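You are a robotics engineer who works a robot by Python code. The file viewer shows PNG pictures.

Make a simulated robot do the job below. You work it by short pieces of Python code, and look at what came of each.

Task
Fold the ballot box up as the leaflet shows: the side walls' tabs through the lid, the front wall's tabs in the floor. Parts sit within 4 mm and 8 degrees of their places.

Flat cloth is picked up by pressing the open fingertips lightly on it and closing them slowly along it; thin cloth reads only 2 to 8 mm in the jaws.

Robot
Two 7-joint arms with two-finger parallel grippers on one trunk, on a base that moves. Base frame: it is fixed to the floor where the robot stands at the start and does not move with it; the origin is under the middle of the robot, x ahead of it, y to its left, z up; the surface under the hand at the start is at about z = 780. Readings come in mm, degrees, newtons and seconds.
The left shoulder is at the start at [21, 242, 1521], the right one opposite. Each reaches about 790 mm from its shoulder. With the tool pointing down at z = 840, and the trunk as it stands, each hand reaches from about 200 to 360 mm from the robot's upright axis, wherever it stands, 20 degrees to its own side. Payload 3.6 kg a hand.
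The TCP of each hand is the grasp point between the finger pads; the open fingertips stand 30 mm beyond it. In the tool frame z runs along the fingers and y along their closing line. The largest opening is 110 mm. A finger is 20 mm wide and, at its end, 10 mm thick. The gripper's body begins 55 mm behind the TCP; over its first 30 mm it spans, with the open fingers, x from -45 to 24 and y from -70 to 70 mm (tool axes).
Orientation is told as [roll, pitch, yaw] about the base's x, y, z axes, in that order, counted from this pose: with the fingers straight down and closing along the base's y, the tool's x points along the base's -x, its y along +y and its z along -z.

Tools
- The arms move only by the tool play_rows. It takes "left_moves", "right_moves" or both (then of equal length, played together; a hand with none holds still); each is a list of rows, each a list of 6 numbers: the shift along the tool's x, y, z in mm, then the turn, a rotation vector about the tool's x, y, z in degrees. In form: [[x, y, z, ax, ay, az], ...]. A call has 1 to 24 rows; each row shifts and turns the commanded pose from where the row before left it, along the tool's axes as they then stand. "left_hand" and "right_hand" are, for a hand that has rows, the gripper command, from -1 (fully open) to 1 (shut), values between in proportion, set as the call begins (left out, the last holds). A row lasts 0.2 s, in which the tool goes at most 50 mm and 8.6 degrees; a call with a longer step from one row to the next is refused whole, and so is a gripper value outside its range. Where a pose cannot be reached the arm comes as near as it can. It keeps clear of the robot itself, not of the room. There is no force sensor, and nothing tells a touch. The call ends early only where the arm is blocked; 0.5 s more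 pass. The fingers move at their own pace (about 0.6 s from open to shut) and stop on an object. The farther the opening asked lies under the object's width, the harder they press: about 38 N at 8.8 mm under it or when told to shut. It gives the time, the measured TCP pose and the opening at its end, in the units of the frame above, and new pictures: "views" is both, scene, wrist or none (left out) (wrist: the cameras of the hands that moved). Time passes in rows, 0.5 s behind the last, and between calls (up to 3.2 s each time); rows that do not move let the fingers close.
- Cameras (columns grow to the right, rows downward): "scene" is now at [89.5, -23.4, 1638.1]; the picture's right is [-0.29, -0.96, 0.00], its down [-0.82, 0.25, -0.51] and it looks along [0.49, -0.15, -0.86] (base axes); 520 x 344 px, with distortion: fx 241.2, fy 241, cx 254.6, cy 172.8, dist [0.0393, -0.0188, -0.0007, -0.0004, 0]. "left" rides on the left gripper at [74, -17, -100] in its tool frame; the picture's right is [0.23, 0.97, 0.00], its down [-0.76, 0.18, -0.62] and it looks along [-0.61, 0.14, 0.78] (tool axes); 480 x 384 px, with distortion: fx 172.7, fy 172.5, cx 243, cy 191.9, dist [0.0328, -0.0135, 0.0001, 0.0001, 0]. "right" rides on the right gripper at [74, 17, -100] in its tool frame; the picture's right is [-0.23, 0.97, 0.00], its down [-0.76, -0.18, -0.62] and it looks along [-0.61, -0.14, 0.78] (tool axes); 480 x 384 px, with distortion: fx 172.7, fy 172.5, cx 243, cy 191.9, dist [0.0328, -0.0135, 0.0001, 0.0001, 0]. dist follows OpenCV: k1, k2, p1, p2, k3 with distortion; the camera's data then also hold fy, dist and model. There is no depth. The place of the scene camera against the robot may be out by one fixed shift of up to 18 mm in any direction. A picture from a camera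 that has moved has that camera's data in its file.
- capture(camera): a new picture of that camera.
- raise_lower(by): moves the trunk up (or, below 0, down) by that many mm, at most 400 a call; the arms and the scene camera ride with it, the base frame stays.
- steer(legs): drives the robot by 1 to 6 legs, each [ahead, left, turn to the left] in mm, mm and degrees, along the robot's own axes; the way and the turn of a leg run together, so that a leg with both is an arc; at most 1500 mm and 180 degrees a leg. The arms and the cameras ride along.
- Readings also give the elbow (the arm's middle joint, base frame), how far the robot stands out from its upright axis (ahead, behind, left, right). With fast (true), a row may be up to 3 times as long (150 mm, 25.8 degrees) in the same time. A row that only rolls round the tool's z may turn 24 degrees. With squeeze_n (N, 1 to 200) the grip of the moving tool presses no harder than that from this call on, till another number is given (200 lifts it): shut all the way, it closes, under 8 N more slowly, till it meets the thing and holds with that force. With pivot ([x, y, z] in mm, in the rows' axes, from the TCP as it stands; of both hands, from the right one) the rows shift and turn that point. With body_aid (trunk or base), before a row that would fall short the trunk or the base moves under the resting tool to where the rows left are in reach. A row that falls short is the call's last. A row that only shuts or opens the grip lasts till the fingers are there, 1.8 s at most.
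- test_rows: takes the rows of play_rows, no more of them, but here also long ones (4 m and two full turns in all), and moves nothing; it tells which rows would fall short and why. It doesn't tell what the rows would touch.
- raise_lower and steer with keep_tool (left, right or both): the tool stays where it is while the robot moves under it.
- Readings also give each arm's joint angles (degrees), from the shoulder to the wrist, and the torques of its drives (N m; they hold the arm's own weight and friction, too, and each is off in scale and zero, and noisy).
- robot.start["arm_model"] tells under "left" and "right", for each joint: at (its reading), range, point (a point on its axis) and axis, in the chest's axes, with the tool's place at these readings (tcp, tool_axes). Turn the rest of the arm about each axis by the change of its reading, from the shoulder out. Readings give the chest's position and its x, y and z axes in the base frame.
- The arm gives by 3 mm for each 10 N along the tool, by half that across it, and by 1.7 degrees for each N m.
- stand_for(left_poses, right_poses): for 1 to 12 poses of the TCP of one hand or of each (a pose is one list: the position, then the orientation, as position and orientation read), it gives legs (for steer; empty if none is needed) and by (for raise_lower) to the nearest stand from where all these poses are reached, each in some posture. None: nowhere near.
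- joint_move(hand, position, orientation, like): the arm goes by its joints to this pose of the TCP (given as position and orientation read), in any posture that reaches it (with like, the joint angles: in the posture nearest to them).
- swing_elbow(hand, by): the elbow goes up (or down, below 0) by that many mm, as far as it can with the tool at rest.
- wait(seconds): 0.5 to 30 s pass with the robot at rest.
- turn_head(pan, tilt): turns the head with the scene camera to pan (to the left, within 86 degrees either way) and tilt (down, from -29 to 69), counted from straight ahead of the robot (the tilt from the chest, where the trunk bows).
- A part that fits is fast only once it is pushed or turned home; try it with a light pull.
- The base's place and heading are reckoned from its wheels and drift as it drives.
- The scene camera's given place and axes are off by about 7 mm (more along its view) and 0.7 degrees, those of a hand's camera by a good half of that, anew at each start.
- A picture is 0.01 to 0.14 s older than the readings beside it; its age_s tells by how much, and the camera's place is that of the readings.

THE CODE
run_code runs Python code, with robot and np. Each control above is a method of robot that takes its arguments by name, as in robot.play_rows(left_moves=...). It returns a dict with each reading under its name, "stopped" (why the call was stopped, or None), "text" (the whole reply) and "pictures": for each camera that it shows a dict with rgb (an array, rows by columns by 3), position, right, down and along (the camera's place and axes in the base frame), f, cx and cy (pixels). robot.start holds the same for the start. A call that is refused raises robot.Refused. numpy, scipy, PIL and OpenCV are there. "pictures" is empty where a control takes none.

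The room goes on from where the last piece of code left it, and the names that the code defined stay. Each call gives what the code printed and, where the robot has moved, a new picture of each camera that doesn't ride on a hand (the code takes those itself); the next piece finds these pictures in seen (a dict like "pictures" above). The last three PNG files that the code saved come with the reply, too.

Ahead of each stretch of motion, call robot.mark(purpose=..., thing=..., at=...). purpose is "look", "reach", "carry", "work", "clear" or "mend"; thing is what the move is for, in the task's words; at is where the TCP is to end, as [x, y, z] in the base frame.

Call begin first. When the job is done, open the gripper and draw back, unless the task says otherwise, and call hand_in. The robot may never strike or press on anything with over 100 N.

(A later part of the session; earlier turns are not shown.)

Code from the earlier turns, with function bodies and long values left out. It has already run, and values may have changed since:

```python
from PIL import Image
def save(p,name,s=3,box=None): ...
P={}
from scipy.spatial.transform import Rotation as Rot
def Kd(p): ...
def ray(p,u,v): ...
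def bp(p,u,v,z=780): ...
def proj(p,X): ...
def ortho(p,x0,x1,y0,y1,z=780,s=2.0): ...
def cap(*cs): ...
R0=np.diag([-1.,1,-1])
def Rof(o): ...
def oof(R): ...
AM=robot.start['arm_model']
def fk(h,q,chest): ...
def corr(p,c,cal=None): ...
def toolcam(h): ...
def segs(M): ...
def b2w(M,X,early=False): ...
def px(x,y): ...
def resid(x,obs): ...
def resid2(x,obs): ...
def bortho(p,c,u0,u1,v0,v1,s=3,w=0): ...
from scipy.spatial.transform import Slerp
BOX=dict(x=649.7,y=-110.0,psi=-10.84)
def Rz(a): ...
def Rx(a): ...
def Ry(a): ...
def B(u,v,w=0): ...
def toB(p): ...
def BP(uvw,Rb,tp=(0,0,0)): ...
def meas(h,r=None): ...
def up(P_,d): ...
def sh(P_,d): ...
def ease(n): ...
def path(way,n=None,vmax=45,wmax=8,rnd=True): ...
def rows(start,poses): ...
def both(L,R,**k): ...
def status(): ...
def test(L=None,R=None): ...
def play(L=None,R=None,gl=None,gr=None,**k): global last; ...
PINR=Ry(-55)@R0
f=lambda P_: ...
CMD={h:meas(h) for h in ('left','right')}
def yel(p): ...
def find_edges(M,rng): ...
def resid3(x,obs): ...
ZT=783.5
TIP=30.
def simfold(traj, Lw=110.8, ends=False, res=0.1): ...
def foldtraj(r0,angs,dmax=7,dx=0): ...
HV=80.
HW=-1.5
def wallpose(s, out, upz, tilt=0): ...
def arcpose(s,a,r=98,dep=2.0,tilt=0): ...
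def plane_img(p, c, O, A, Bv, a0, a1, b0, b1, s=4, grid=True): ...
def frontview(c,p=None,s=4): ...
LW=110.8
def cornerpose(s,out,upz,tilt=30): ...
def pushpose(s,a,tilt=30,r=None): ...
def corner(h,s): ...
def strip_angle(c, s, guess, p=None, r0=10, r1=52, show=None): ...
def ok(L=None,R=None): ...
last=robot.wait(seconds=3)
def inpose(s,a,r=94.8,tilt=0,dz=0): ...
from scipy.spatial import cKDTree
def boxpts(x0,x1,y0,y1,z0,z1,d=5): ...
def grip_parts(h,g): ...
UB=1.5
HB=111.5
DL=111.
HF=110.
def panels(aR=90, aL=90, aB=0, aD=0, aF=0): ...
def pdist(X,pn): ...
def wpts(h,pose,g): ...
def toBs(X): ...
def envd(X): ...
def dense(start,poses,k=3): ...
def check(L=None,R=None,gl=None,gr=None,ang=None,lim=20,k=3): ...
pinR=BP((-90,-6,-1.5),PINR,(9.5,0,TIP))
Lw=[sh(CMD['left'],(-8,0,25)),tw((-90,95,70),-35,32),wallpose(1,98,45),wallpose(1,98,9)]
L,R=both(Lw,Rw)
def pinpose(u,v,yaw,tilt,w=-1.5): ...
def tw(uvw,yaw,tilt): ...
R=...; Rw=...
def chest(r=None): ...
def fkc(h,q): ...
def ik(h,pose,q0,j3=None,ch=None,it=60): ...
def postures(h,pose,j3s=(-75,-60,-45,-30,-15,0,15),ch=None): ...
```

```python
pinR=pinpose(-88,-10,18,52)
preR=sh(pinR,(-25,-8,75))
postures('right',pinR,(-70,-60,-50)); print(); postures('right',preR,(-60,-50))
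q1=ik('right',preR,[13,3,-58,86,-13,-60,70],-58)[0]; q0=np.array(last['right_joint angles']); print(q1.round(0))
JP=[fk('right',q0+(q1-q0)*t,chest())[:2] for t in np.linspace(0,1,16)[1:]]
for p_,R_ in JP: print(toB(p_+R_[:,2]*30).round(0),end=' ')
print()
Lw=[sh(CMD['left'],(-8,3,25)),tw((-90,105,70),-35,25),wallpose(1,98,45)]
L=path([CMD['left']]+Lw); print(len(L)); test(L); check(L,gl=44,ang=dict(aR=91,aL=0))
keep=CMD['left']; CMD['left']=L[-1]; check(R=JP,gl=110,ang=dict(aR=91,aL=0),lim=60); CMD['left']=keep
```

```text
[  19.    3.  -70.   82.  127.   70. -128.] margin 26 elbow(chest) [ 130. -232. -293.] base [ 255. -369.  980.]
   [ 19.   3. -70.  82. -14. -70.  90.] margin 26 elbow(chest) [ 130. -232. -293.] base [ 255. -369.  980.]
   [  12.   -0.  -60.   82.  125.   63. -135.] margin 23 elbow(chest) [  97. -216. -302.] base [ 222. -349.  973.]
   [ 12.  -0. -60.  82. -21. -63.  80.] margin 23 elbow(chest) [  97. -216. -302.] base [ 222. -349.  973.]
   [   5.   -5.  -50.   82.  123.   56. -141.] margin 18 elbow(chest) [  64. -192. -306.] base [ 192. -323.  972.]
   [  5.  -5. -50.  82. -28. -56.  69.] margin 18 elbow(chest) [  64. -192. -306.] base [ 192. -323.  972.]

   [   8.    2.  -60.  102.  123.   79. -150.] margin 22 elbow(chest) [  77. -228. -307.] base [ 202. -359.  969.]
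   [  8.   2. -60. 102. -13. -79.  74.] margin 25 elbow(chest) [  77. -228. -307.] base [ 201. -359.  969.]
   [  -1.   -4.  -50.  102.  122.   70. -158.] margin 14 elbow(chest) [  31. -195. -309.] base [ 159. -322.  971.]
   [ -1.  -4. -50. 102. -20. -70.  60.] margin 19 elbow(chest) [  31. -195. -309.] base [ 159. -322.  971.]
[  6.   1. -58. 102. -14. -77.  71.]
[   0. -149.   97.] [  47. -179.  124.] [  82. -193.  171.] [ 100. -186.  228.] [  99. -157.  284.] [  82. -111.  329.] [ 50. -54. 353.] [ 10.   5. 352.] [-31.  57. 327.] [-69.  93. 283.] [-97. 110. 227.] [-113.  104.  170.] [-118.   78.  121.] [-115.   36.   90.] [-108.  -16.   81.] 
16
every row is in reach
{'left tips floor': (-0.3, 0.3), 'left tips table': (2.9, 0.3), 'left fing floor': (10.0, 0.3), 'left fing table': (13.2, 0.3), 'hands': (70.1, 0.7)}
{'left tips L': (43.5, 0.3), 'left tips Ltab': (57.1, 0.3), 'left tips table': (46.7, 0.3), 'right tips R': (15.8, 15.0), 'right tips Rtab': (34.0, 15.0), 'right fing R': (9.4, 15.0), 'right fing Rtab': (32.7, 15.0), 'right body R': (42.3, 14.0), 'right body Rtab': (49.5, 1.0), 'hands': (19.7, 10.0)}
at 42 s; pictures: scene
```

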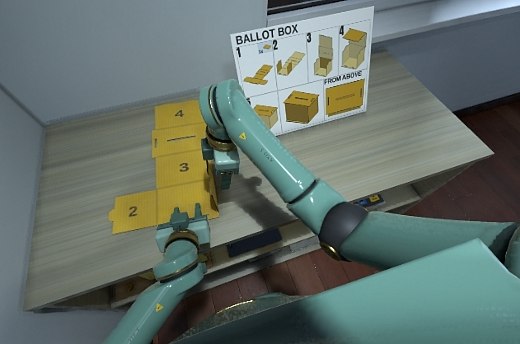

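```python
def jeval(qa,qb,show=False):
    JP=[fk('right',qa+(qb-qa)*t,chest())[:2] for t in np.linspace(0,1,17)]
    X=np.array([j[0] for j in JP]); a,b=X[0],X[-1]; t=np.clip((X-a)@(b-a)/((b-a)@(b-a)),0,1)
    dev=np.linalg.norm(X-a-t[:,None]*(b-a),axis=1).max(); ln=np.linalg.norm(np.diff(X,axis=0),axis=1).sum()
    if show: print([toB(p_+R_[:,2]*30).round(0).tolist() for p_,R_ in JP[::2]])
    return round(dev),round(ln),round(X[:,2].min()-min(a[2],b[2])),JP[1:]
for tip,yaw,tilt,j3 in (((-130,-50,100),25,70,-50),((-140,-60,130),30,80,-45),((-120,-60,170),30,90,-45),((-140,-110,130),30,80,-45),((-135,-20,90),25,75,-55)):
    e=tw(tip,yaw,tilt); s=ik('right',e,[13,3,j3,86,-13,-40,70],j3)
    print(tip,yaw,tilt,s[0].round(0),s[1][3].round(0),jeval(q0,s[0],True)[:3])
```

```text
[[-53.0, -110.0, 98.0], [27.0, -200.0, 105.0], [70.0, -245.0, 188.0], [64.0, -213.0, 286.0], [17.0, -122.0, 336.0], [-47.0, -24.0, 310.0], [-100.0, 30.0, 227.0], [-126.0, 16.0, 139.0], [-130.0, -50.0, 100.0]]
(-130, -50, 100) 25 70 [-10.   8. -50. 108. -45. -43.  67.] [ -15. -264. -310.] (201, 745, 0)
[[-53.0, -110.0, 98.0], [21.0, -212.0, 102.0], [57.0, -272.0, 184.0], [46.0, -252.0, 287.0], [-0.0, -167.0, 344.0], [-60.0, -67.0, 327.0], [-109.0, -5.0, 251.0], [-134.0, -7.0, 167.0], [-140.0, -60.0, 130.0]]
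(-140, -60, 130) 30 80 [-15.  11. -45. 111. -64. -26.  72.] [ -43. -279. -304.] (212, 735, -11)
[[-53.0, -110.0, 98.0], [26.0, -221.0, 109.0], [60.0, -283.0, 207.0], [40.0, -254.0, 320.0], [-15.0, -156.0, 375.0], [-74.0, -51.0, 344.0], [-111.0, 4.0, 258.0], [-120.0, -8.0, 183.0], [-120.0, -60.0, 170.0]]
(-120, -60, 170) 30 90 [-12.  11. -45. 111. -85. -24.  93.] [ -27. -283. -307.] (235, 766, -9)
[[-53.0, -110.0, 98.0], [25.0, -223.0, 104.0], [60.0, -289.0, 193.0], [47.0, -269.0, 297.0], [-3.0, -182.0, 350.0], [-65.0, -85.0, 322.0], [-114.0, -35.0, 237.0], [-136.0, -50.0, 156.0], [-140.0, -110.0, 130.0]]
(-140, -110, 130) 30 80 [-15.  21. -45. 116. -63. -29.  81.] [ -38. -336. -293.] (227, 756, -11)
[[-53.0, -110.0, 98.0], [29.0, -203.0, 106.0], [72.0, -241.0, 195.0], [62.0, -194.0, 294.0], [7.0, -87.0, 334.0], [-62.0, 17.0, 289.0], [-115.0, 64.0, 192.0], [-135.0, 42.0, 107.0], [-135.0, -20.0, 90.0]]
(-135, -20, 90) 25 75 [ -7.   6. -55.  99. -62. -43.  84.] [   0. -250. -312.] (196, 775, -1)
at 42 s; pictures: none, as the robot has not moved
```

```python
def pin2(u,v,yaw,tilt,w=-1.5): return BP((u,v,w),Rz(yaw)@Ry(-tilt)@Rz(180)@R0,(-9.5,0,TIP))
def tw2(uvw,yaw,tilt,roll): return BP(uvw,Rz(yaw)@Ry(-tilt)@Rz(roll)@R0,(0,0,TIP))
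for yaw,tilt in ((10,55),(18,55),(25,55),(25,58),(32,55)):
    pr=pin2(-88,-10,yaw,tilt)
    Rw=[tw2((-110,-130,115),10,20,110),tw2((-148,-95,90),yaw-5,tilt-8,160),tw2((-122,-32,48),yaw,tilt,180),sh(pr,(-6,0,18)),pr]
    R=path([CMD['right']]+Rw); print(yaw,tilt,len(R),end=' '); test(R=R)
postures('right',pin2(-88,-10,18,55),(-60,))
```

```text
10 55 18 right hand would fall short: row 12, 14, 15, 16, 18 (row 12: the arm would meet the robot's body; short by 7.0 mm and 5.0 degrees; the last pose is in reach with the trunk moved by -100.0 mm; with body_aid the robot looks for a place from which the rows are in reach)
18 55 19 right hand would fall short: row 15, 16, 17, 18, 19 (row 15: the arm would meet the other arm; short by 21.0 mm and 7.0 degrees; the last pose is in reach with the trunk moved by -100.0 mm; with body_aid the robot looks for a place from which the rows are in reach)
25 55 19 right hand would fall short: row 16, 17, 18 (row 16: the arm would meet the other arm; short by 20.0 mm and 7.0 degrees; the last pose is in reach with the trunk moved by -100.0 mm; with body_aid the robot looks for a place from which the rows are in reach)
25 58 19 right hand would fall short: row 16, 17, 18 (row 16: the arm would meet the other arm; short by 19.0 mm and 6.0 degrees; the last pose is in reach with the trunk moved by -100.0 mm; with body_aid the robot looks for a place from which the rows are in reach)
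32 55 20 right hand would fall short: row 18, 19 (row 18: the arm would meet the other arm; short by 25.0 mm and 4.0 degrees; another posture of the arm reaches the last pose; with body_aid the robot looks for a place from which the rows are in reach)
   [ 11.  -0. -60.  81. 120.  61.  50.] margin 23 elbow(chest) [  91. -216. -304.] base [ 216. -349.  972.]
   [ 11.  -0. -60.  81. -27. -61. -98.] margin 23 elbow(chest) [  91. -216. -304.] base [ 216. -349.  972.]
at 42 s; pictures: scene
```

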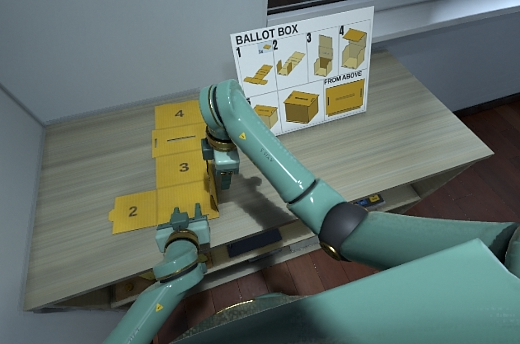

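```python
Lw=[sh(CMD['left'],(-8,3,25)),tw((-90,105,70),-35,25),wallpose(1,98,45)]
for yaw,tilt in ((10,55),(18,55),(25,55)):
    pr=pin2(-88,-10,yaw,tilt)
    Rw=[tw2((-110,-130,115),10,20,110),tw2((-148,-95,90),yaw-5,tilt-8,160),tw2((-122,-32,48),yaw,tilt,180),sh(pr,(-6,0,18))]
    R=path([CMD['right']]+Rw); L=path([CMD['left']]+Lw,len(R)); print(yaw,tilt,len(R),end=' '); test(L,R)
    check(L,R,gl=44,gr=44,ang=dict(aR=91,aL=0))
```

```text
10 55 17 right hand would fall short: row 12 (row 12: the arm would meet the robot's body; short by 10.0 mm and 8.0 degrees; the last pose is in reach with the trunk moved by -100.0 mm; with body_aid the robot looks for a place from which the rows are in reach)
{'left tips floor': (-0.7, 0.3), 'left tips table': (2.5, 0.3), 'left fing floor': (9.6, 0.3), 'left fing table': (12.8, 0.3), 'right tips floor': (16.1, 17.0), 'right tips R': (9.5, 14.7), 'right tips table': (19.3, 17.0), 'right fing R': (15.1, 15.3), 'hands': (75.7, 1.0)}
18 55 18 right hand would fall short: row 13 (row 13: the arm would meet the robot's body; short by 4.0 mm and 4.0 degrees; the last pose is in reach with the trunk moved by -100.0 mm; with body_aid the robot looks for a place from which the rows are in reach)
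{'left tips floor': (-1.0, 0.3), 'left tips table': (2.2, 0.3), 'left fing floor': (9.3, 0.3), 'left fing table': (12.5, 0.3), 'right tips floor': (16.1, 18.0), 'right tips R': (7.0, 15.3), 'right tips table': (19.3, 18.0), 'right fing R': (12.1, 16.3), 'right body R': (18.3, 18.0), 'hands': (75.6, 1.0)}
25 55 19 every row is in reach
{'left tips floor': (-1.3, 0.3), 'left tips table': (1.9, 0.3), 'left fing floor': (9.1, 0.3), 'left fing table': (12.3, 0.3), 'right tips floor': (16.1, 19.0), 'right tips R': (4.0, 16.3), 'right tips table': (19.3, 19.0), 'right fing R': (9.2, 17.7), 'right body R': (10.9, 19.0), 'hands': (75.6, 1.0)}
at 42 s; pictures: scene
```

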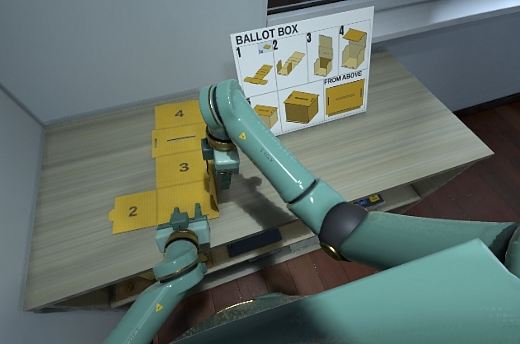

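```python
pinR=pin2(-88,-2,23,55)
Lw=[sh(CMD['left'],(0,0,12)),sh(CMD['left'],(-6,10,35)),tw((-90,105,70),-35,25),wallpose(1,98,25)]
Rw=[tw2((-115,-132,115),10,20,110),tw2((-160,-95,90),20,47,160),tw2((-132,-25,50),23,55,180),sh(pinR,(-6,0,18))]
R=path([CMD['right']]+Rw); L=path([CMD['left']]+Lw,len(R)); L[0]=sh(CMD['left'],(0,0,9)); print(len(R))
check(L,R,gl=44,gr=64,ang=dict(aR=91,aL=0)); ok(L,R)
robot.mark(purpose="reach",thing="left side wall",at=[float(x) for x in L[-1][0]])
play(L[:4],R[:4]) if False else None
play(L,R,gr=60)
cap('left','right','scene'); P16=dict(P)
save(P['left'],'l.png',3); save(P['right'],'r.png',3)
```

```text
19
{'left tips floor': (-1.1, 0.3), 'left tips table': (0.4, 0.3), 'left fing floor': (7.5, 0.3), 'left fing table': (10.7, 0.3), 'right tips floor': (16.1, 19.0), 'right tips R': (8.8, 16.3), 'right tips table': (19.3, 19.0), 'right fing R': (10.1, 17.7), 'right body R': (12.0, 19.0), 'hands': (66.6, 1.0)}
right hand would fall short: row 14 (row 14: the arm would meet the robot's body; short by 9.0 mm and 8.0 degrees; the last pose is in reach with the trunk moved by -100.0 mm; with body_aid the robot looks for a place from which the rows are in reach)
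Traceback (most recent call last):
  File "code42", line 6, in <module>
    check(L,R,gl=44,gr=64,ang=dict(aR=91,aL=0)); ok(L,R)
                                                 ~~^^^^^
  File "code26", line 3, in ok
    t=test(L,R); assert 'every row is in reach' in t and 'short' not in t
                        ^^^^^^^^^^^^^^^^^^^^^^^^^^^^^^^^^^^^^^^^^^^^^^^^^
AssertionError
at 42 s; pictures: scene
```

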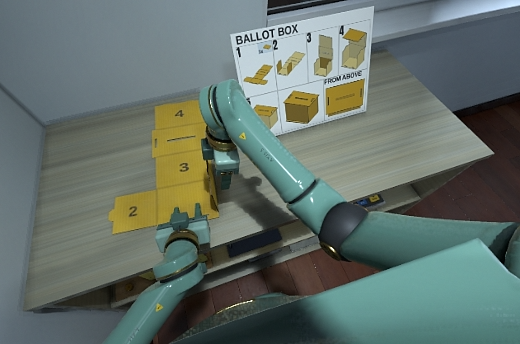

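```python
q=np.array(last['right_joint angles'])
for i,ps in enumerate(R):
    s=ik('right',ps,q,-27-33*i/18); q=s[0]; print(i+1,q.round(0),s[1][3].round(0))
good=[]
for y1,t1,y2,t2 in ((10,20,30,47),(10,20,30,55),(20,15,35,45),(0,25,10,55),(0,30,20,58),(25,25,35,55)):
    Rw=[tw2((-115,-132,115),y1,t1,120-y1),tw2((-160,-95,90),y2,t2,180-y2+5),tw2((-132,-25,50),25,55,180),sh(pinR,(-6,0,18))]
    R=path([CMD['right']]+Rw); L=path([CMD['left']]+Lw,len(R)); L[0]=sh(CMD['left'],(0,0,9)); print(y1,t1,y2,t2,len(R),end=' ')
    if 'short' not in test(L,R): good.append((L,R))
```

```text
1 [ 26.  -6. -27.  93. 136. 142.  69.] [ 179. -198. -266.]
2 [ 23.  -5. -29.  99. 132. 142.  64.] [ 165. -200. -274.]
3 [ 19.  -5. -31. 105. 127. 142.  58.] [ 145. -202. -284.]
4 [ 15.  -4. -32. 110. 123. 140.  53.] [ 124. -204. -293.]
5 [ 11.  -3. -34. 115. 121. 136.  49.] [ 101. -206. -300.]
6 [  7.  -3. -36. 119. 120. 131.  46.] [  80. -208. -305.]
7 [  4.  -3. -38. 120. 121. 124.  44.] [  63. -209. -308.]
8 [  1.  -2. -40. 121. 121. 117.  42.] [  48. -213. -311.]
9 [ -1.  -1. -42. 121. 122. 110.  41.] [  33. -219. -312.]
10 [ -4.   1. -44. 122. 123. 103.  39.] [  21. -228. -313.]
11 [ -5.   3. -45. 122. 124.  97.  38.] [  11. -238. -313.]
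12 [ -7.   5. -47. 122. 125.  91.  37.] [   2. -250. -313.]
13 [ -8.   8. -49. 122. 126.  85.  36.] [  -3. -263. -312.]
14 [ -8.  10. -51. 121. 127.  79.  34.] [  -5. -273. -311.]
15 [ -6.   8. -53. 114. 125.  73.  34.] [   6. -263. -312.]
16 [ -3.   6. -54. 107. 124.  67.  33.] [  19. -252. -313.]
17 [ -0.   4. -56. 100. 123.  62.  34.] [  36. -241. -313.]
18 [  6.   2. -58.  91. 125.  60.  39.] [  70. -230. -309.]
19 [ 10.   2. -60.  87. 126.  60.  43.] [  89. -226. -305.]
10 20 30 47 19 every row is in reach
10 20 30 55 20 every row is in reach
20 15 35 45 20 every row is in reach
0 25 10 55 19 right hand would fall short: row 12, 13, 14 (row 12: the arm would meet the robot's body; short by 9.0 mm and 8.0 degrees; the last pose is in reach with the trunk moved by -100.0 mm; with body_aid the robot looks for a place from which the rows are in reach)
0 30 20 58 20 right hand would fall short: row 12, 13, 14, 15 (row 12: the arm would meet the robot's body; short by 5.0 mm and 5.0 degrees; the last pose is in reach with the trunk moved by -100.0 mm; with body_aid the robot looks for a place from which the rows are in reach)
25 25 35 55 20 every row is in reach
at 42 s; pictures: scene
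```

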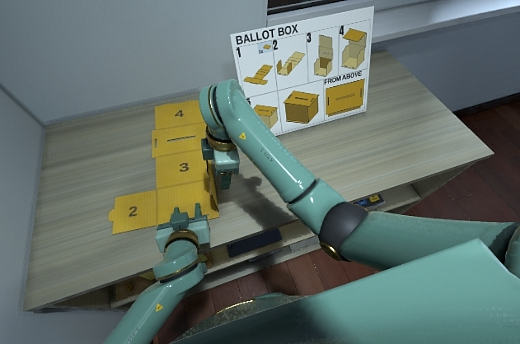

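```python
L,R=good[0]
check(L,R,gl=44,gr=64,ang=dict(aR=91,aL=0))
robot.mark(purpose="reach",thing="left side wall",at=[float(x) for x in L[-1][0]])
play(L,R,gr=60)
cap('left','right','scene'); P16=dict(P)
save(P['left'],'l.png',3); save(P['right'],'r.png',3)
```

```text
{'left tips floor': (-1.1, 0.3), 'left tips table': (0.4, 0.3), 'left fing floor': (7.5, 0.3), 'left fing table': (10.7, 0.3), 'right tips floor': (16.1, 19.0), 'right tips R': (7.6, 16.3), 'right tips table': (19.3, 19.0), 'right fing R': (9.5, 17.7), 'right body R': (12.0, 19.0), 'hands': (66.6, 1.0)}
left pos [557.3 -29.9 857.5] box [-106.6   60.2   74. ] ori [3.2, -39.4, -31.3] err(box) [ -53.1 -117.8   20.5] [-32.5 -26.6  67.9] grip 43.5
   q [9.2, 33.3, -44.6, 115.8, 24.9, -70.8, 50.8] tq [7.49, 6.09, 3.79, 6.15, -0.32, 0.23, -0.03] elbow [278.9, 258.7, 1013.9]
right pos [ 503.5 -213.5  923.6] box [-124.4 -130.3  140.1] ori [-19.3, 7.2, 109.4] err(box) [ -12.8 -120.9   98.6] [ 33.   42.1 -66.7] grip 60.7
   q [19.1, 8.9, -48.0, 117.8, 133.3, 134.2, 63.2] tq [8.29, -3.25, 2.07, 6.09, -0.21, -0.17, 0.02] elbow [262.2, -406.5, 982.5]
t 43.5 chest [172.4, -129.2, 1280.6] stopped stopped in row 8 (left hand): the arm was blocked; the commanded pose is now the measured one ['stopped in row 8 (left hand): the arm was blocked; the commanded pose is now the measured one']
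at 43 s; pictures: scene, l.png, r.png
```

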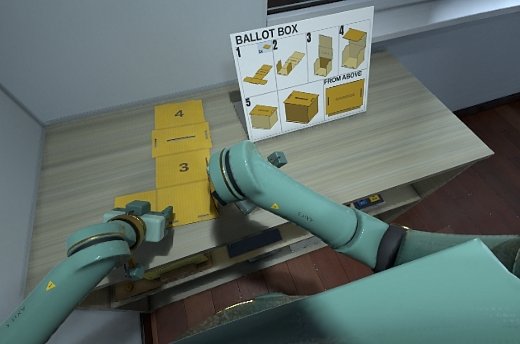

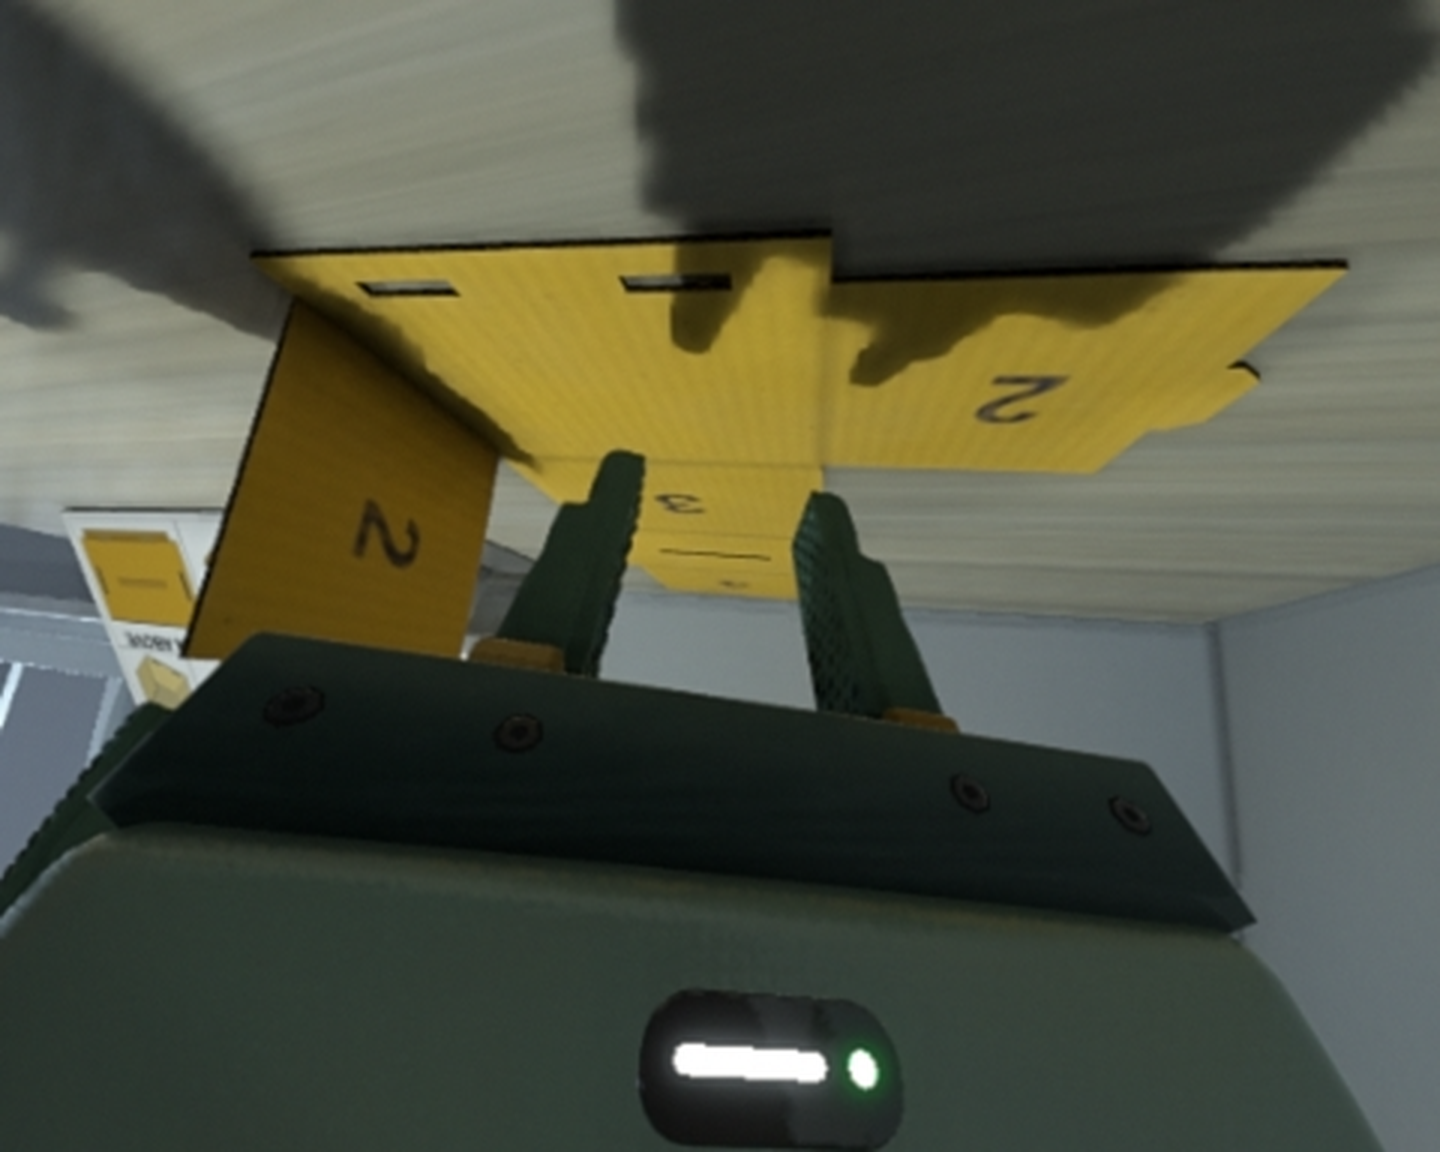

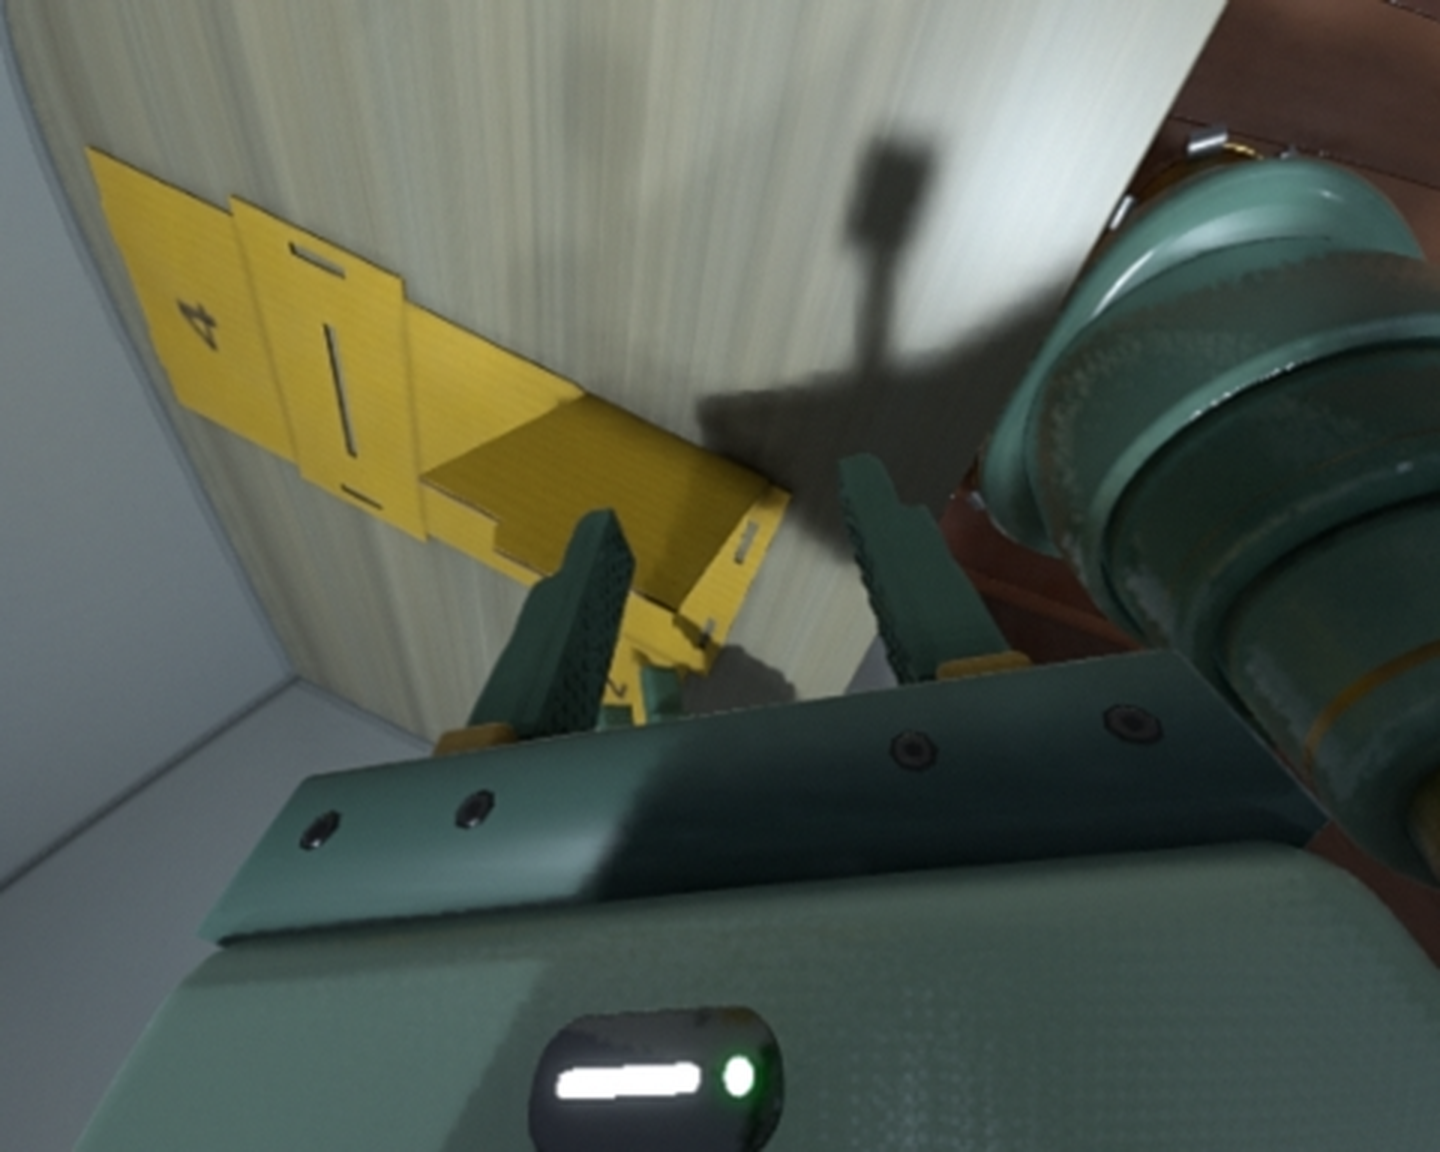

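```python
CMD={h:meas(h) for h in ('left','right')}
def predict(h,poses,q=None,show=True,every=2):
    q=np.array(last[h+'_joint angles']) if q is None else q; out=[]
    # offset between model and reading
    for i,ps in enumerate(poses):
        s=ik(h,ps,q)
        if s is None: print(i+1,'no ik'); break
        q=s[0]; out.append(s)
        if show and (i%every==0 or i==len(poses)-1): print('  ',i+1,q.round(0),'elbow',s[2].round(0),'chest',s[1][3].round(0))
    return out
print('now'); postures('left',CMD['left'],(-45,-35,-25,-15,-5))
print('pinch'); postures('left',wallpose(1,98,0),(-30,-15,0,15))
print('push start'); postures('left',pushpose(1,20,30),(-30,-15,0,15))
print('push end'); postures('left',pushpose(1,132,18),(-30,-15,0))
print('old path'); _=predict('left',L,q=np.array([-0.5,13.5,-45.9,97.6,-27.1,-56.1,78.0]))
s=P16['scene']; q_=corr(s,'scene'); print([bp(q_,*uv,780).round(0) for uv in ((22,309),(44,126))])
```

```text
now
   [   9.   33.  -45.  116.  166.   71. -168.] margin -2 elbow(chest) [  85.  396. -264.] base [ 279.  258. 1011.]
   [  9.  33. -45. 116.  25. -71.  51.] margin 28 elbow(chest) [  85.  396. -264.] base [ 279.  258. 1011.]
   [   3.   26.  -35.  116.  165.   72. -180.] margin -8 elbow(chest) [  57.  365. -285.] base [246. 230. 992.]
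   [  3.  26. -35. 116.  25. -72.  40.] margin 28 elbow(chest) [  57.  365. -285.] base [246. 230. 992.]
   [ -3.  17. -25. 116. 165.  73. 167.] margin -1 elbow(chest) [  29.  320. -303.] base [212. 189. 977.]
   [ -3.  17. -25. 116.  25. -73.  27.] margin 28 elbow(chest) [  29.  320. -303.] base [213. 189. 977.]
   [ -8.   5. -15. 116. 163.  75. 151.] margin 1 elbow(chest) [   6.  260. -312.] base [182. 131. 969.]
   [ -8.   5. -15. 116.  25. -75.  12.] margin 28 elbow(chest) [   6.  260. -312.] base [182. 131. 969.]
   [-10.  -9.  -5. 116. 162.  76. 133.] margin 2 elbow(chest) [  -6.  189. -308.] base [163.  62. 975.]
   [-10.  -9.  -5. 116.  25. -76.  -4.] margin 14 elbow(chest) [  -6.  189. -308.] base [163.  62. 975.]
pinch
   [ 28.  23. -30.  79. 175. 111.  72.] margin -11 elbow(chest) [ 182.  349. -246.] base [ 371.  200. 1022.]
   [  28.   23.  -30.   79.   67. -111.  -36.] margin 46 elbow(chest) [ 182.  349. -246.] base [ 371.  200. 1022.]
   [ 24.  13. -15.  79. 158. 118.  58.] margin 6 elbow(chest) [ 171.  304. -267.] base [ 354.  157. 1002.]
   [  24.   13.  -15.   79.   57. -118.  -43.] margin 36 elbow(chest) [ 171.  304. -267.] base [ 354.  157. 1002.]
   [ 23.   2.   0.  79. 140. 121.  44.] margin 24 elbow(chest) [ 167.  250. -276.] base [344. 104. 993.]
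   [  23.    2.    0.   79.   43. -121.  -54.] margin 25 elbow(chest) [ 167.  250. -276.] base [344. 104. 993.]
   [ 24. -10.  15.  79. 126. 119.  32.] margin 13 elbow(chest) [ 172.  196. -270.] base [344.  50. 999.]
   [  24.  -10.   15.   79.   26. -119.  -67.] margin 13 elbow(chest) [ 172.  196. -270.] base [344.  50. 999.]
push start
   [  31.   34.  -30.   68. -137.   96.   62.] margin 27 elbow(chest) [ 181.  402. -216.] base [ 378.  253. 1052.]
   [ 31.  34. -30.  68. 101. -96. -60.] margin 57 elbow(chest) [ 181.  402. -216.] base [ 378.  253. 1052.]
   [  28.   26.  -15.   68. -155.  107.   53.] margin 9 elbow(chest) [ 176.  371. -238.] base [ 369.  223. 1030.]
   [  28.   26.  -15.   68.   94. -107.  -59.] margin 49 elbow(chest) [ 176.  371. -238.] base [ 369.  223. 1030.]
   [  26.   17.    0.   68. -175.  119.   41.] margin -11 elbow(chest) [ 178.  331. -255.] base [ 366.  183. 1013.]
   [  26.   17.    0.   68.   85. -119.  -59.] margin 40 elbow(chest) [ 178.  331. -255.] base [ 366.  183. 1013.]
   [ 28.   7.  15.  68. 163. 129.  26.] margin 1 elbow(chest) [ 188.  287. -260.] base [ 370.  138. 1007.]
   [  28.    7.   15.   68.   75. -129.  -61.] margin 30 elbow(chest) [ 188.  287. -260.] base [ 370.  138. 1007.]
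push end
   [  30.   14.  -30.   89. -179.  119.   78.] margin -15 elbow(chest) [ 194.  301. -253.] base [ 378.  152. 1014.]
   [  30.   14.  -30.   89.   81. -119.  -22.] margin 37 elbow(chest) [ 194.  301. -253.] base [ 378.  152. 1014.]
   [ 25.   2. -15.  89. 158. 131.  58.] margin 6 elbow(chest) [ 176.  243. -271.] base [353.  96. 997.]
   [  25.    2.  -15.   89.   73. -131.  -26.] margin 25 elbow(chest) [ 176.  243. -271.] base [352.  96. 997.]
   [ 23. -12.   0.  89. 134. 139.  38.] margin 11 elbow(chest) [ 166.  177. -269.] base [ 335.   32. 1000.]
   [  23.  -12.    0.   89.   60. -139.  -36.] margin 11 elbow(chest) [ 166.  177. -269.] base [ 335.   31. 1000.]
old path
   1 [ -1.  14. -46.  99. -24. -57.  76.] elbow [217. 166. 971.] chest [  36.  298. -308.]
   3 [  0.  22. -44. 111.  -5. -64.  64.] elbow [229. 206. 982.] chest [  43.  339. -297.]
   5 [  7.  31. -44. 116.  19. -70.  53.] elbow [ 267.  249. 1004.] chest [  74.  386. -272.]
   7 [ 15.  39. -45. 116.  42. -75.  43.] elbow [ 305.  283. 1034.] chest [ 106.  424. -240.]
   9 [ 24.  45. -46. 114.  63. -80.  32.] elbow [ 336.  303. 1064.] chest [ 133.  447. -208.]
   11 [ 29.  45. -49. 107.  71. -83.  18.] elbow [ 356.  299. 1072.] chest [ 152.  445. -198.]
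   13 [ 34.  43. -52. 101.  77. -87.   5.] elbow [ 374.  291. 1078.] chest [ 170.  439. -191.]
   15 [ 38.  41. -55.  94.  81. -92.  -8.] elbow [ 390.  279. 1081.] chest [ 187.  430. -186.]
   17 [ 42.  39. -57.  88.  82. -96. -19.] elbow [ 405.  266. 1084.] chest [ 204.  418. -182.]
   19 [ 44.  37. -59.  84.  82. -99. -26.] elbow [ 414.  257. 1085.] chest [ 213.  410. -181.]
[array([488., 298., 780.]), array([1045.,  257.,  780.])]
at 43 s; pictures: none, as the robot has not moved
```

```python
q2=ik('left',CMD['left'],[-7,8,-17,116,25,-75,14],-17)[0]
Lw=[tw((-85,115,62),-45,18),wallpose(1,98,25)]
L=path([CMD['left']]+Lw); _=predict('left',L,q2)
robot.mark(purpose="mend",thing="left elbow clear of the wall",at=[float(x) for x in CMD['left'][0]])
last=robot.swing_elbow(hand='left',by=-41); CMD={h:meas(h) for h in ('left','right')}; status()
```

```text
1 [ -5.   9. -17. 116.  30. -78.  15.] elbow [198. 151. 970.] chest [  19.  281. -311.]
   3 [  2.  14. -15. 113.  48. -95.  11.] elbow [242. 174. 974.] chest [  60.  308. -303.]
   5 [  11.   18.  -15.  108.   66. -113.   10.] elbow [292. 190. 986.] chest [ 106.  330. -288.]
   7 [  17.   20.  -18.  100.   70. -117.   -3.] elbow [321. 199. 998.] chest [ 134.  342. -274.]
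   9 [  23.   22.  -22.   92.   71. -118.  -16.] elbow [ 347.  201. 1009.] chest [ 158.  347. -260.]
   11 [  27.   22.  -26.   85.   70. -119.  -30.] elbow [ 366.  200. 1019.] chest [ 177.  348. -249.]
   12 [  28.   22.  -27.   84.   70. -119.  -33.] elbow [ 370.  199. 1021.] chest [ 181.  348. -247.]
left pos [558.  -27.5 858.3] box [-106.4   62.6   74.8] ori [3.0, -39.4, -31.3] err(box) [0. 0. 0.] [0. 0. 0.] grip 43.5
   q [-5.3, 12.3, -20.9, 115.8, 25.6, -73.9, 21.5] tq [4.51, 1.14, 1.08, 6.71, -0.16, 0.52, 0.05] elbow [199.9, 168.9, 972.6]
right pos [ 505.2 -211.4  925.3] box [-123.1 -127.9  141.8] ori [-19.2, 7.1, 109.4] err(box) [0. 0. 0.] [0. 0. 0.] grip 60.7
   q [19.1, 8.9, -48.0, 117.8, 133.3, 134.3, 63.2] tq [7.91, -3.07, 2.06, 6.05, -0.2, -0.25, 0.02] elbow [262.2, -406.5, 982.5]
t 44.7 chest [172.9, -127.6, 1281.1] stopped None []
at 45 s; pictures: scene
```

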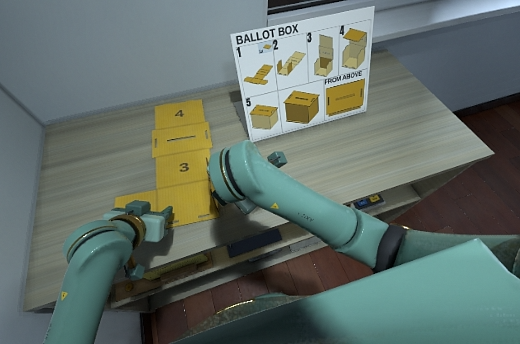

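```python
Lw=[tw((-80,125,60),-45,10),wallpose(1,98,25)]
Rw=[tw2((-160,-95,90),30,47,155),tw2((-132,-25,50),25,55,180),sh(pinR,(-6,0,18))]
L,R=both(Lw,Rw); print(len(L)); pr=predict('left',L); ey=max(s[2][1] for s in pr); print('elbow max y',ey)
check(L,R,gl=110,gr=61,ang=dict(aR=91,aL=0)); ok(L,R); assert ey<222
robot.mark(purpose="reach",thing="left side wall",at=[float(x) for x in L[-1][0]])
play(L,R,gl=110)
cap('left','right','scene'); P17=dict(P)
save(P['left'],'l.png',3); save(P['right'],'r.png',3)
```

```text
15
   1 [ -4.  13. -21. 116.  29. -77.  21.] elbow [209. 174. 973.] chest [  27.  303. -307.]
   3 [  3.  16. -20. 114.  44. -92.  19.] elbow [246. 185. 977.] chest [  62.  319. -300.]
   5 [  11.   18.  -19.  109.   58. -108.   18.] elbow [287. 191. 985.] chest [ 101.  329. -289.]
   7 [  18.   19.  -20.  102.   70. -123.   18.] elbow [325. 193. 997.] chest [ 138.  335. -274.]
   9 [  21.   21.  -22.   97.   72. -122.    4.] elbow [ 340.  199. 1005.] chest [ 152.  343. -265.]
   11 [  24.   22.  -25.   92.   72. -120.   -9.] elbow [ 353.  203. 1013.] chest [ 164.  348. -257.]
   13 [  27.   23.  -27.   87.   71. -119.  -23.] elbow [ 366.  205. 1020.] chest [ 176.  351. -248.]
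   15 [  29.   23.  -29.   84.   71. -117.  -32.] elbow [ 373.  205. 1024.] chest [ 182.  353. -243.]
elbow max y 205.31725125866015
{'right tips floor': (16.1, 15.0), 'right tips R': (8.5, 12.3), 'right tips table': (19.3, 15.0), 'right fing R': (10.6, 13.7), 'right body R': (12.0, 15.0), 'hands': (104.6, 0.3)}
every row is in reach
left pos [633.5  74.3 837.4] box [-51.7 177.   53.9] ori [0.2, 0.2, -100.8] err(box) [ 1.8 -1.   0.4] [ 0.2 -0.2  0.2] grip 109.9
   q [28.9, 23.5, -29.2, 84.1, 70.8, -117.6, -31.2] tq [11.06, 4.56, 3.7, 5.55, -0.16, 0.09, 0.07] elbow [374.2, 204.5, 1027.0]
right pos [538.8 -99.4 824.6] box [-111.5  -11.6   41.1] ori [0.4, 55.0, -167.3] err(box) [ 0.1 -2.1 -0.4] [-0.2 -0.1  0.4] grip 60.7
   q [21.2, 6.8, -74.4, 87.7, 128.2, 68.9, 51.7] tq [7.18, -5.16, 2.53, 6.2, -0.47, -0.42, 0.09] elbow [264.1, -387.6, 983.6]
t 48.2 chest [172.9, -127.9, 1280.7] stopped None []
at 48 s; pictures: scene, l.png, r.png
```

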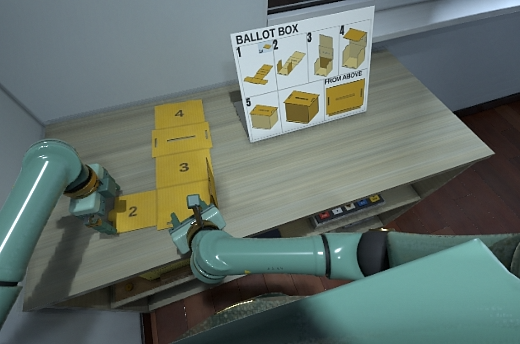

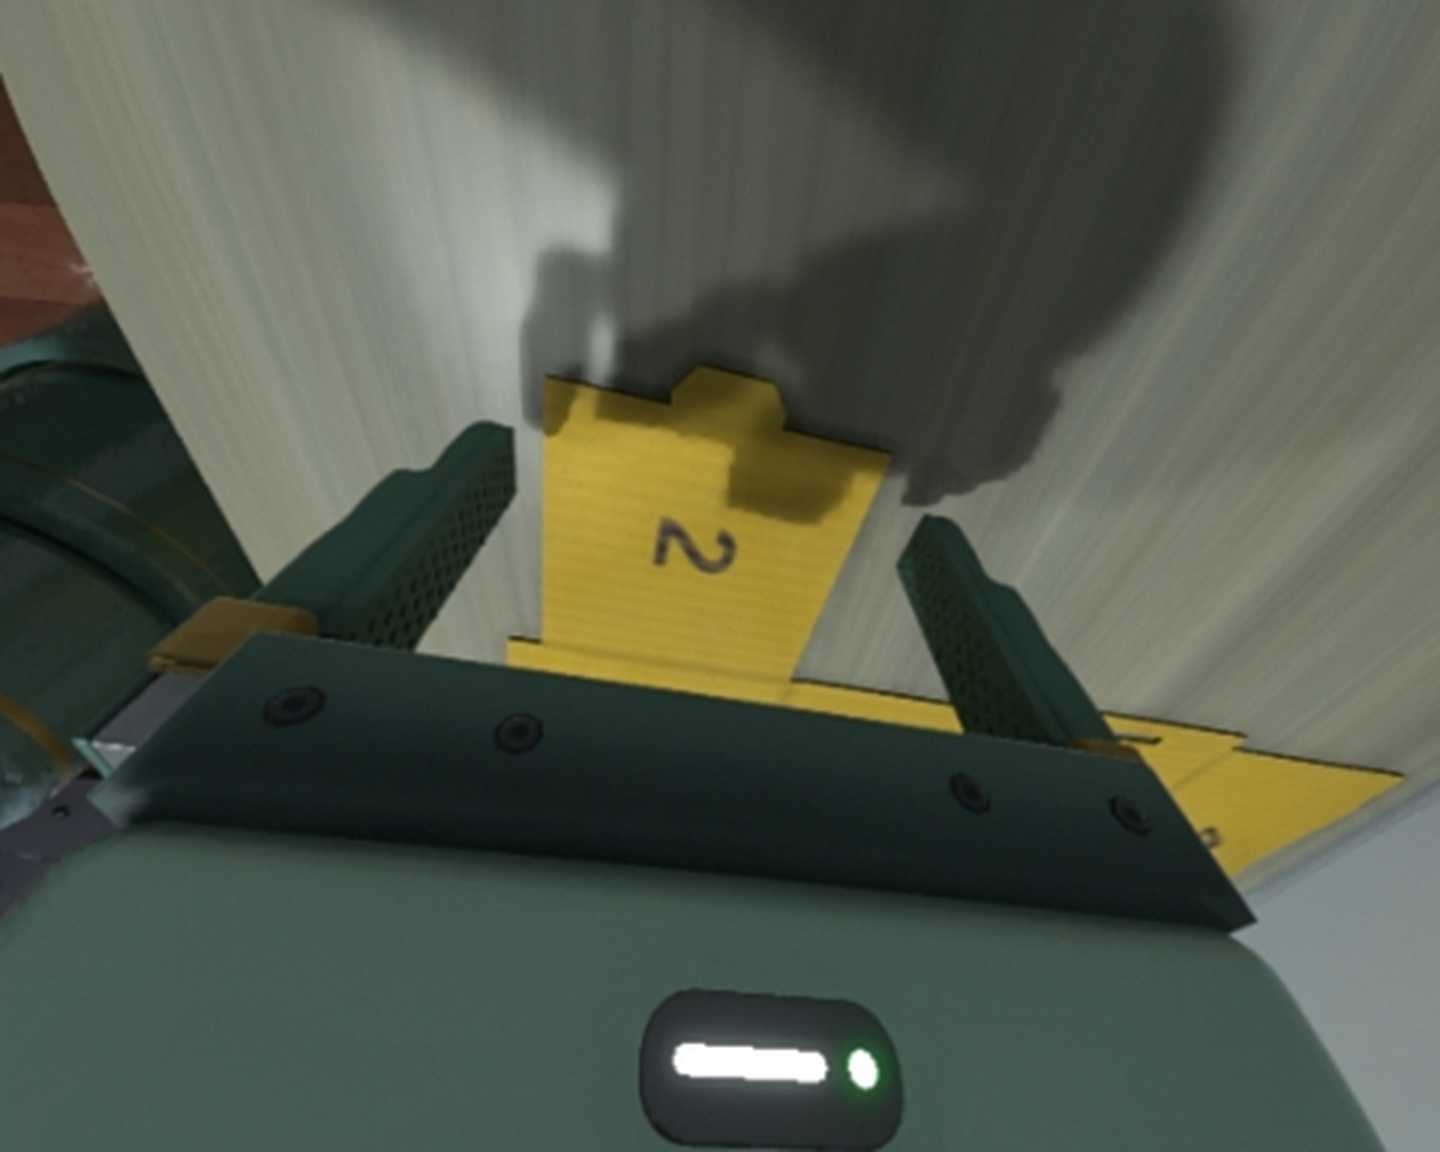

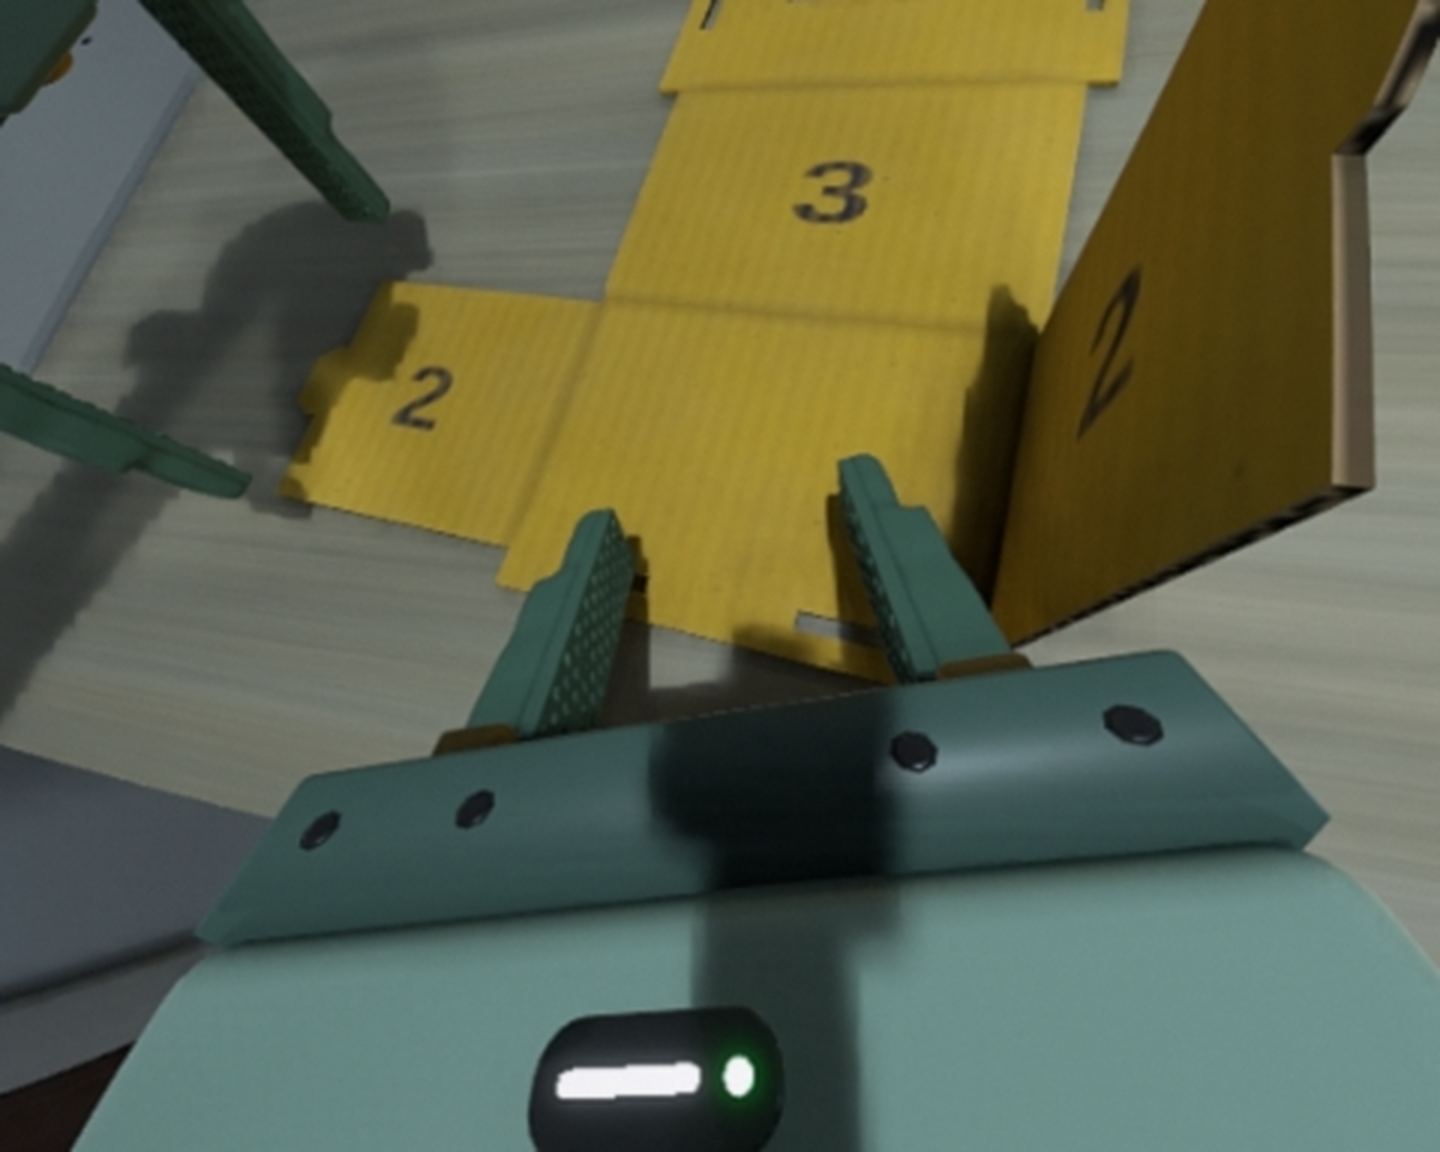

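```python
Image.fromarray(plane_img(P['left'],'left',(0,0,0),(0,-1,0),(1,0,0),-215,-60,-130,20,7)).save('o1.png')
Image.fromarray(plane_img(P['right'],'right',(0,0,0),(0,-1,0),(1,0,0),-215,100,-130,130,4.5)).save('o2.png')
```

```text
at 48 s; pictures: o1.png, o2.png
```

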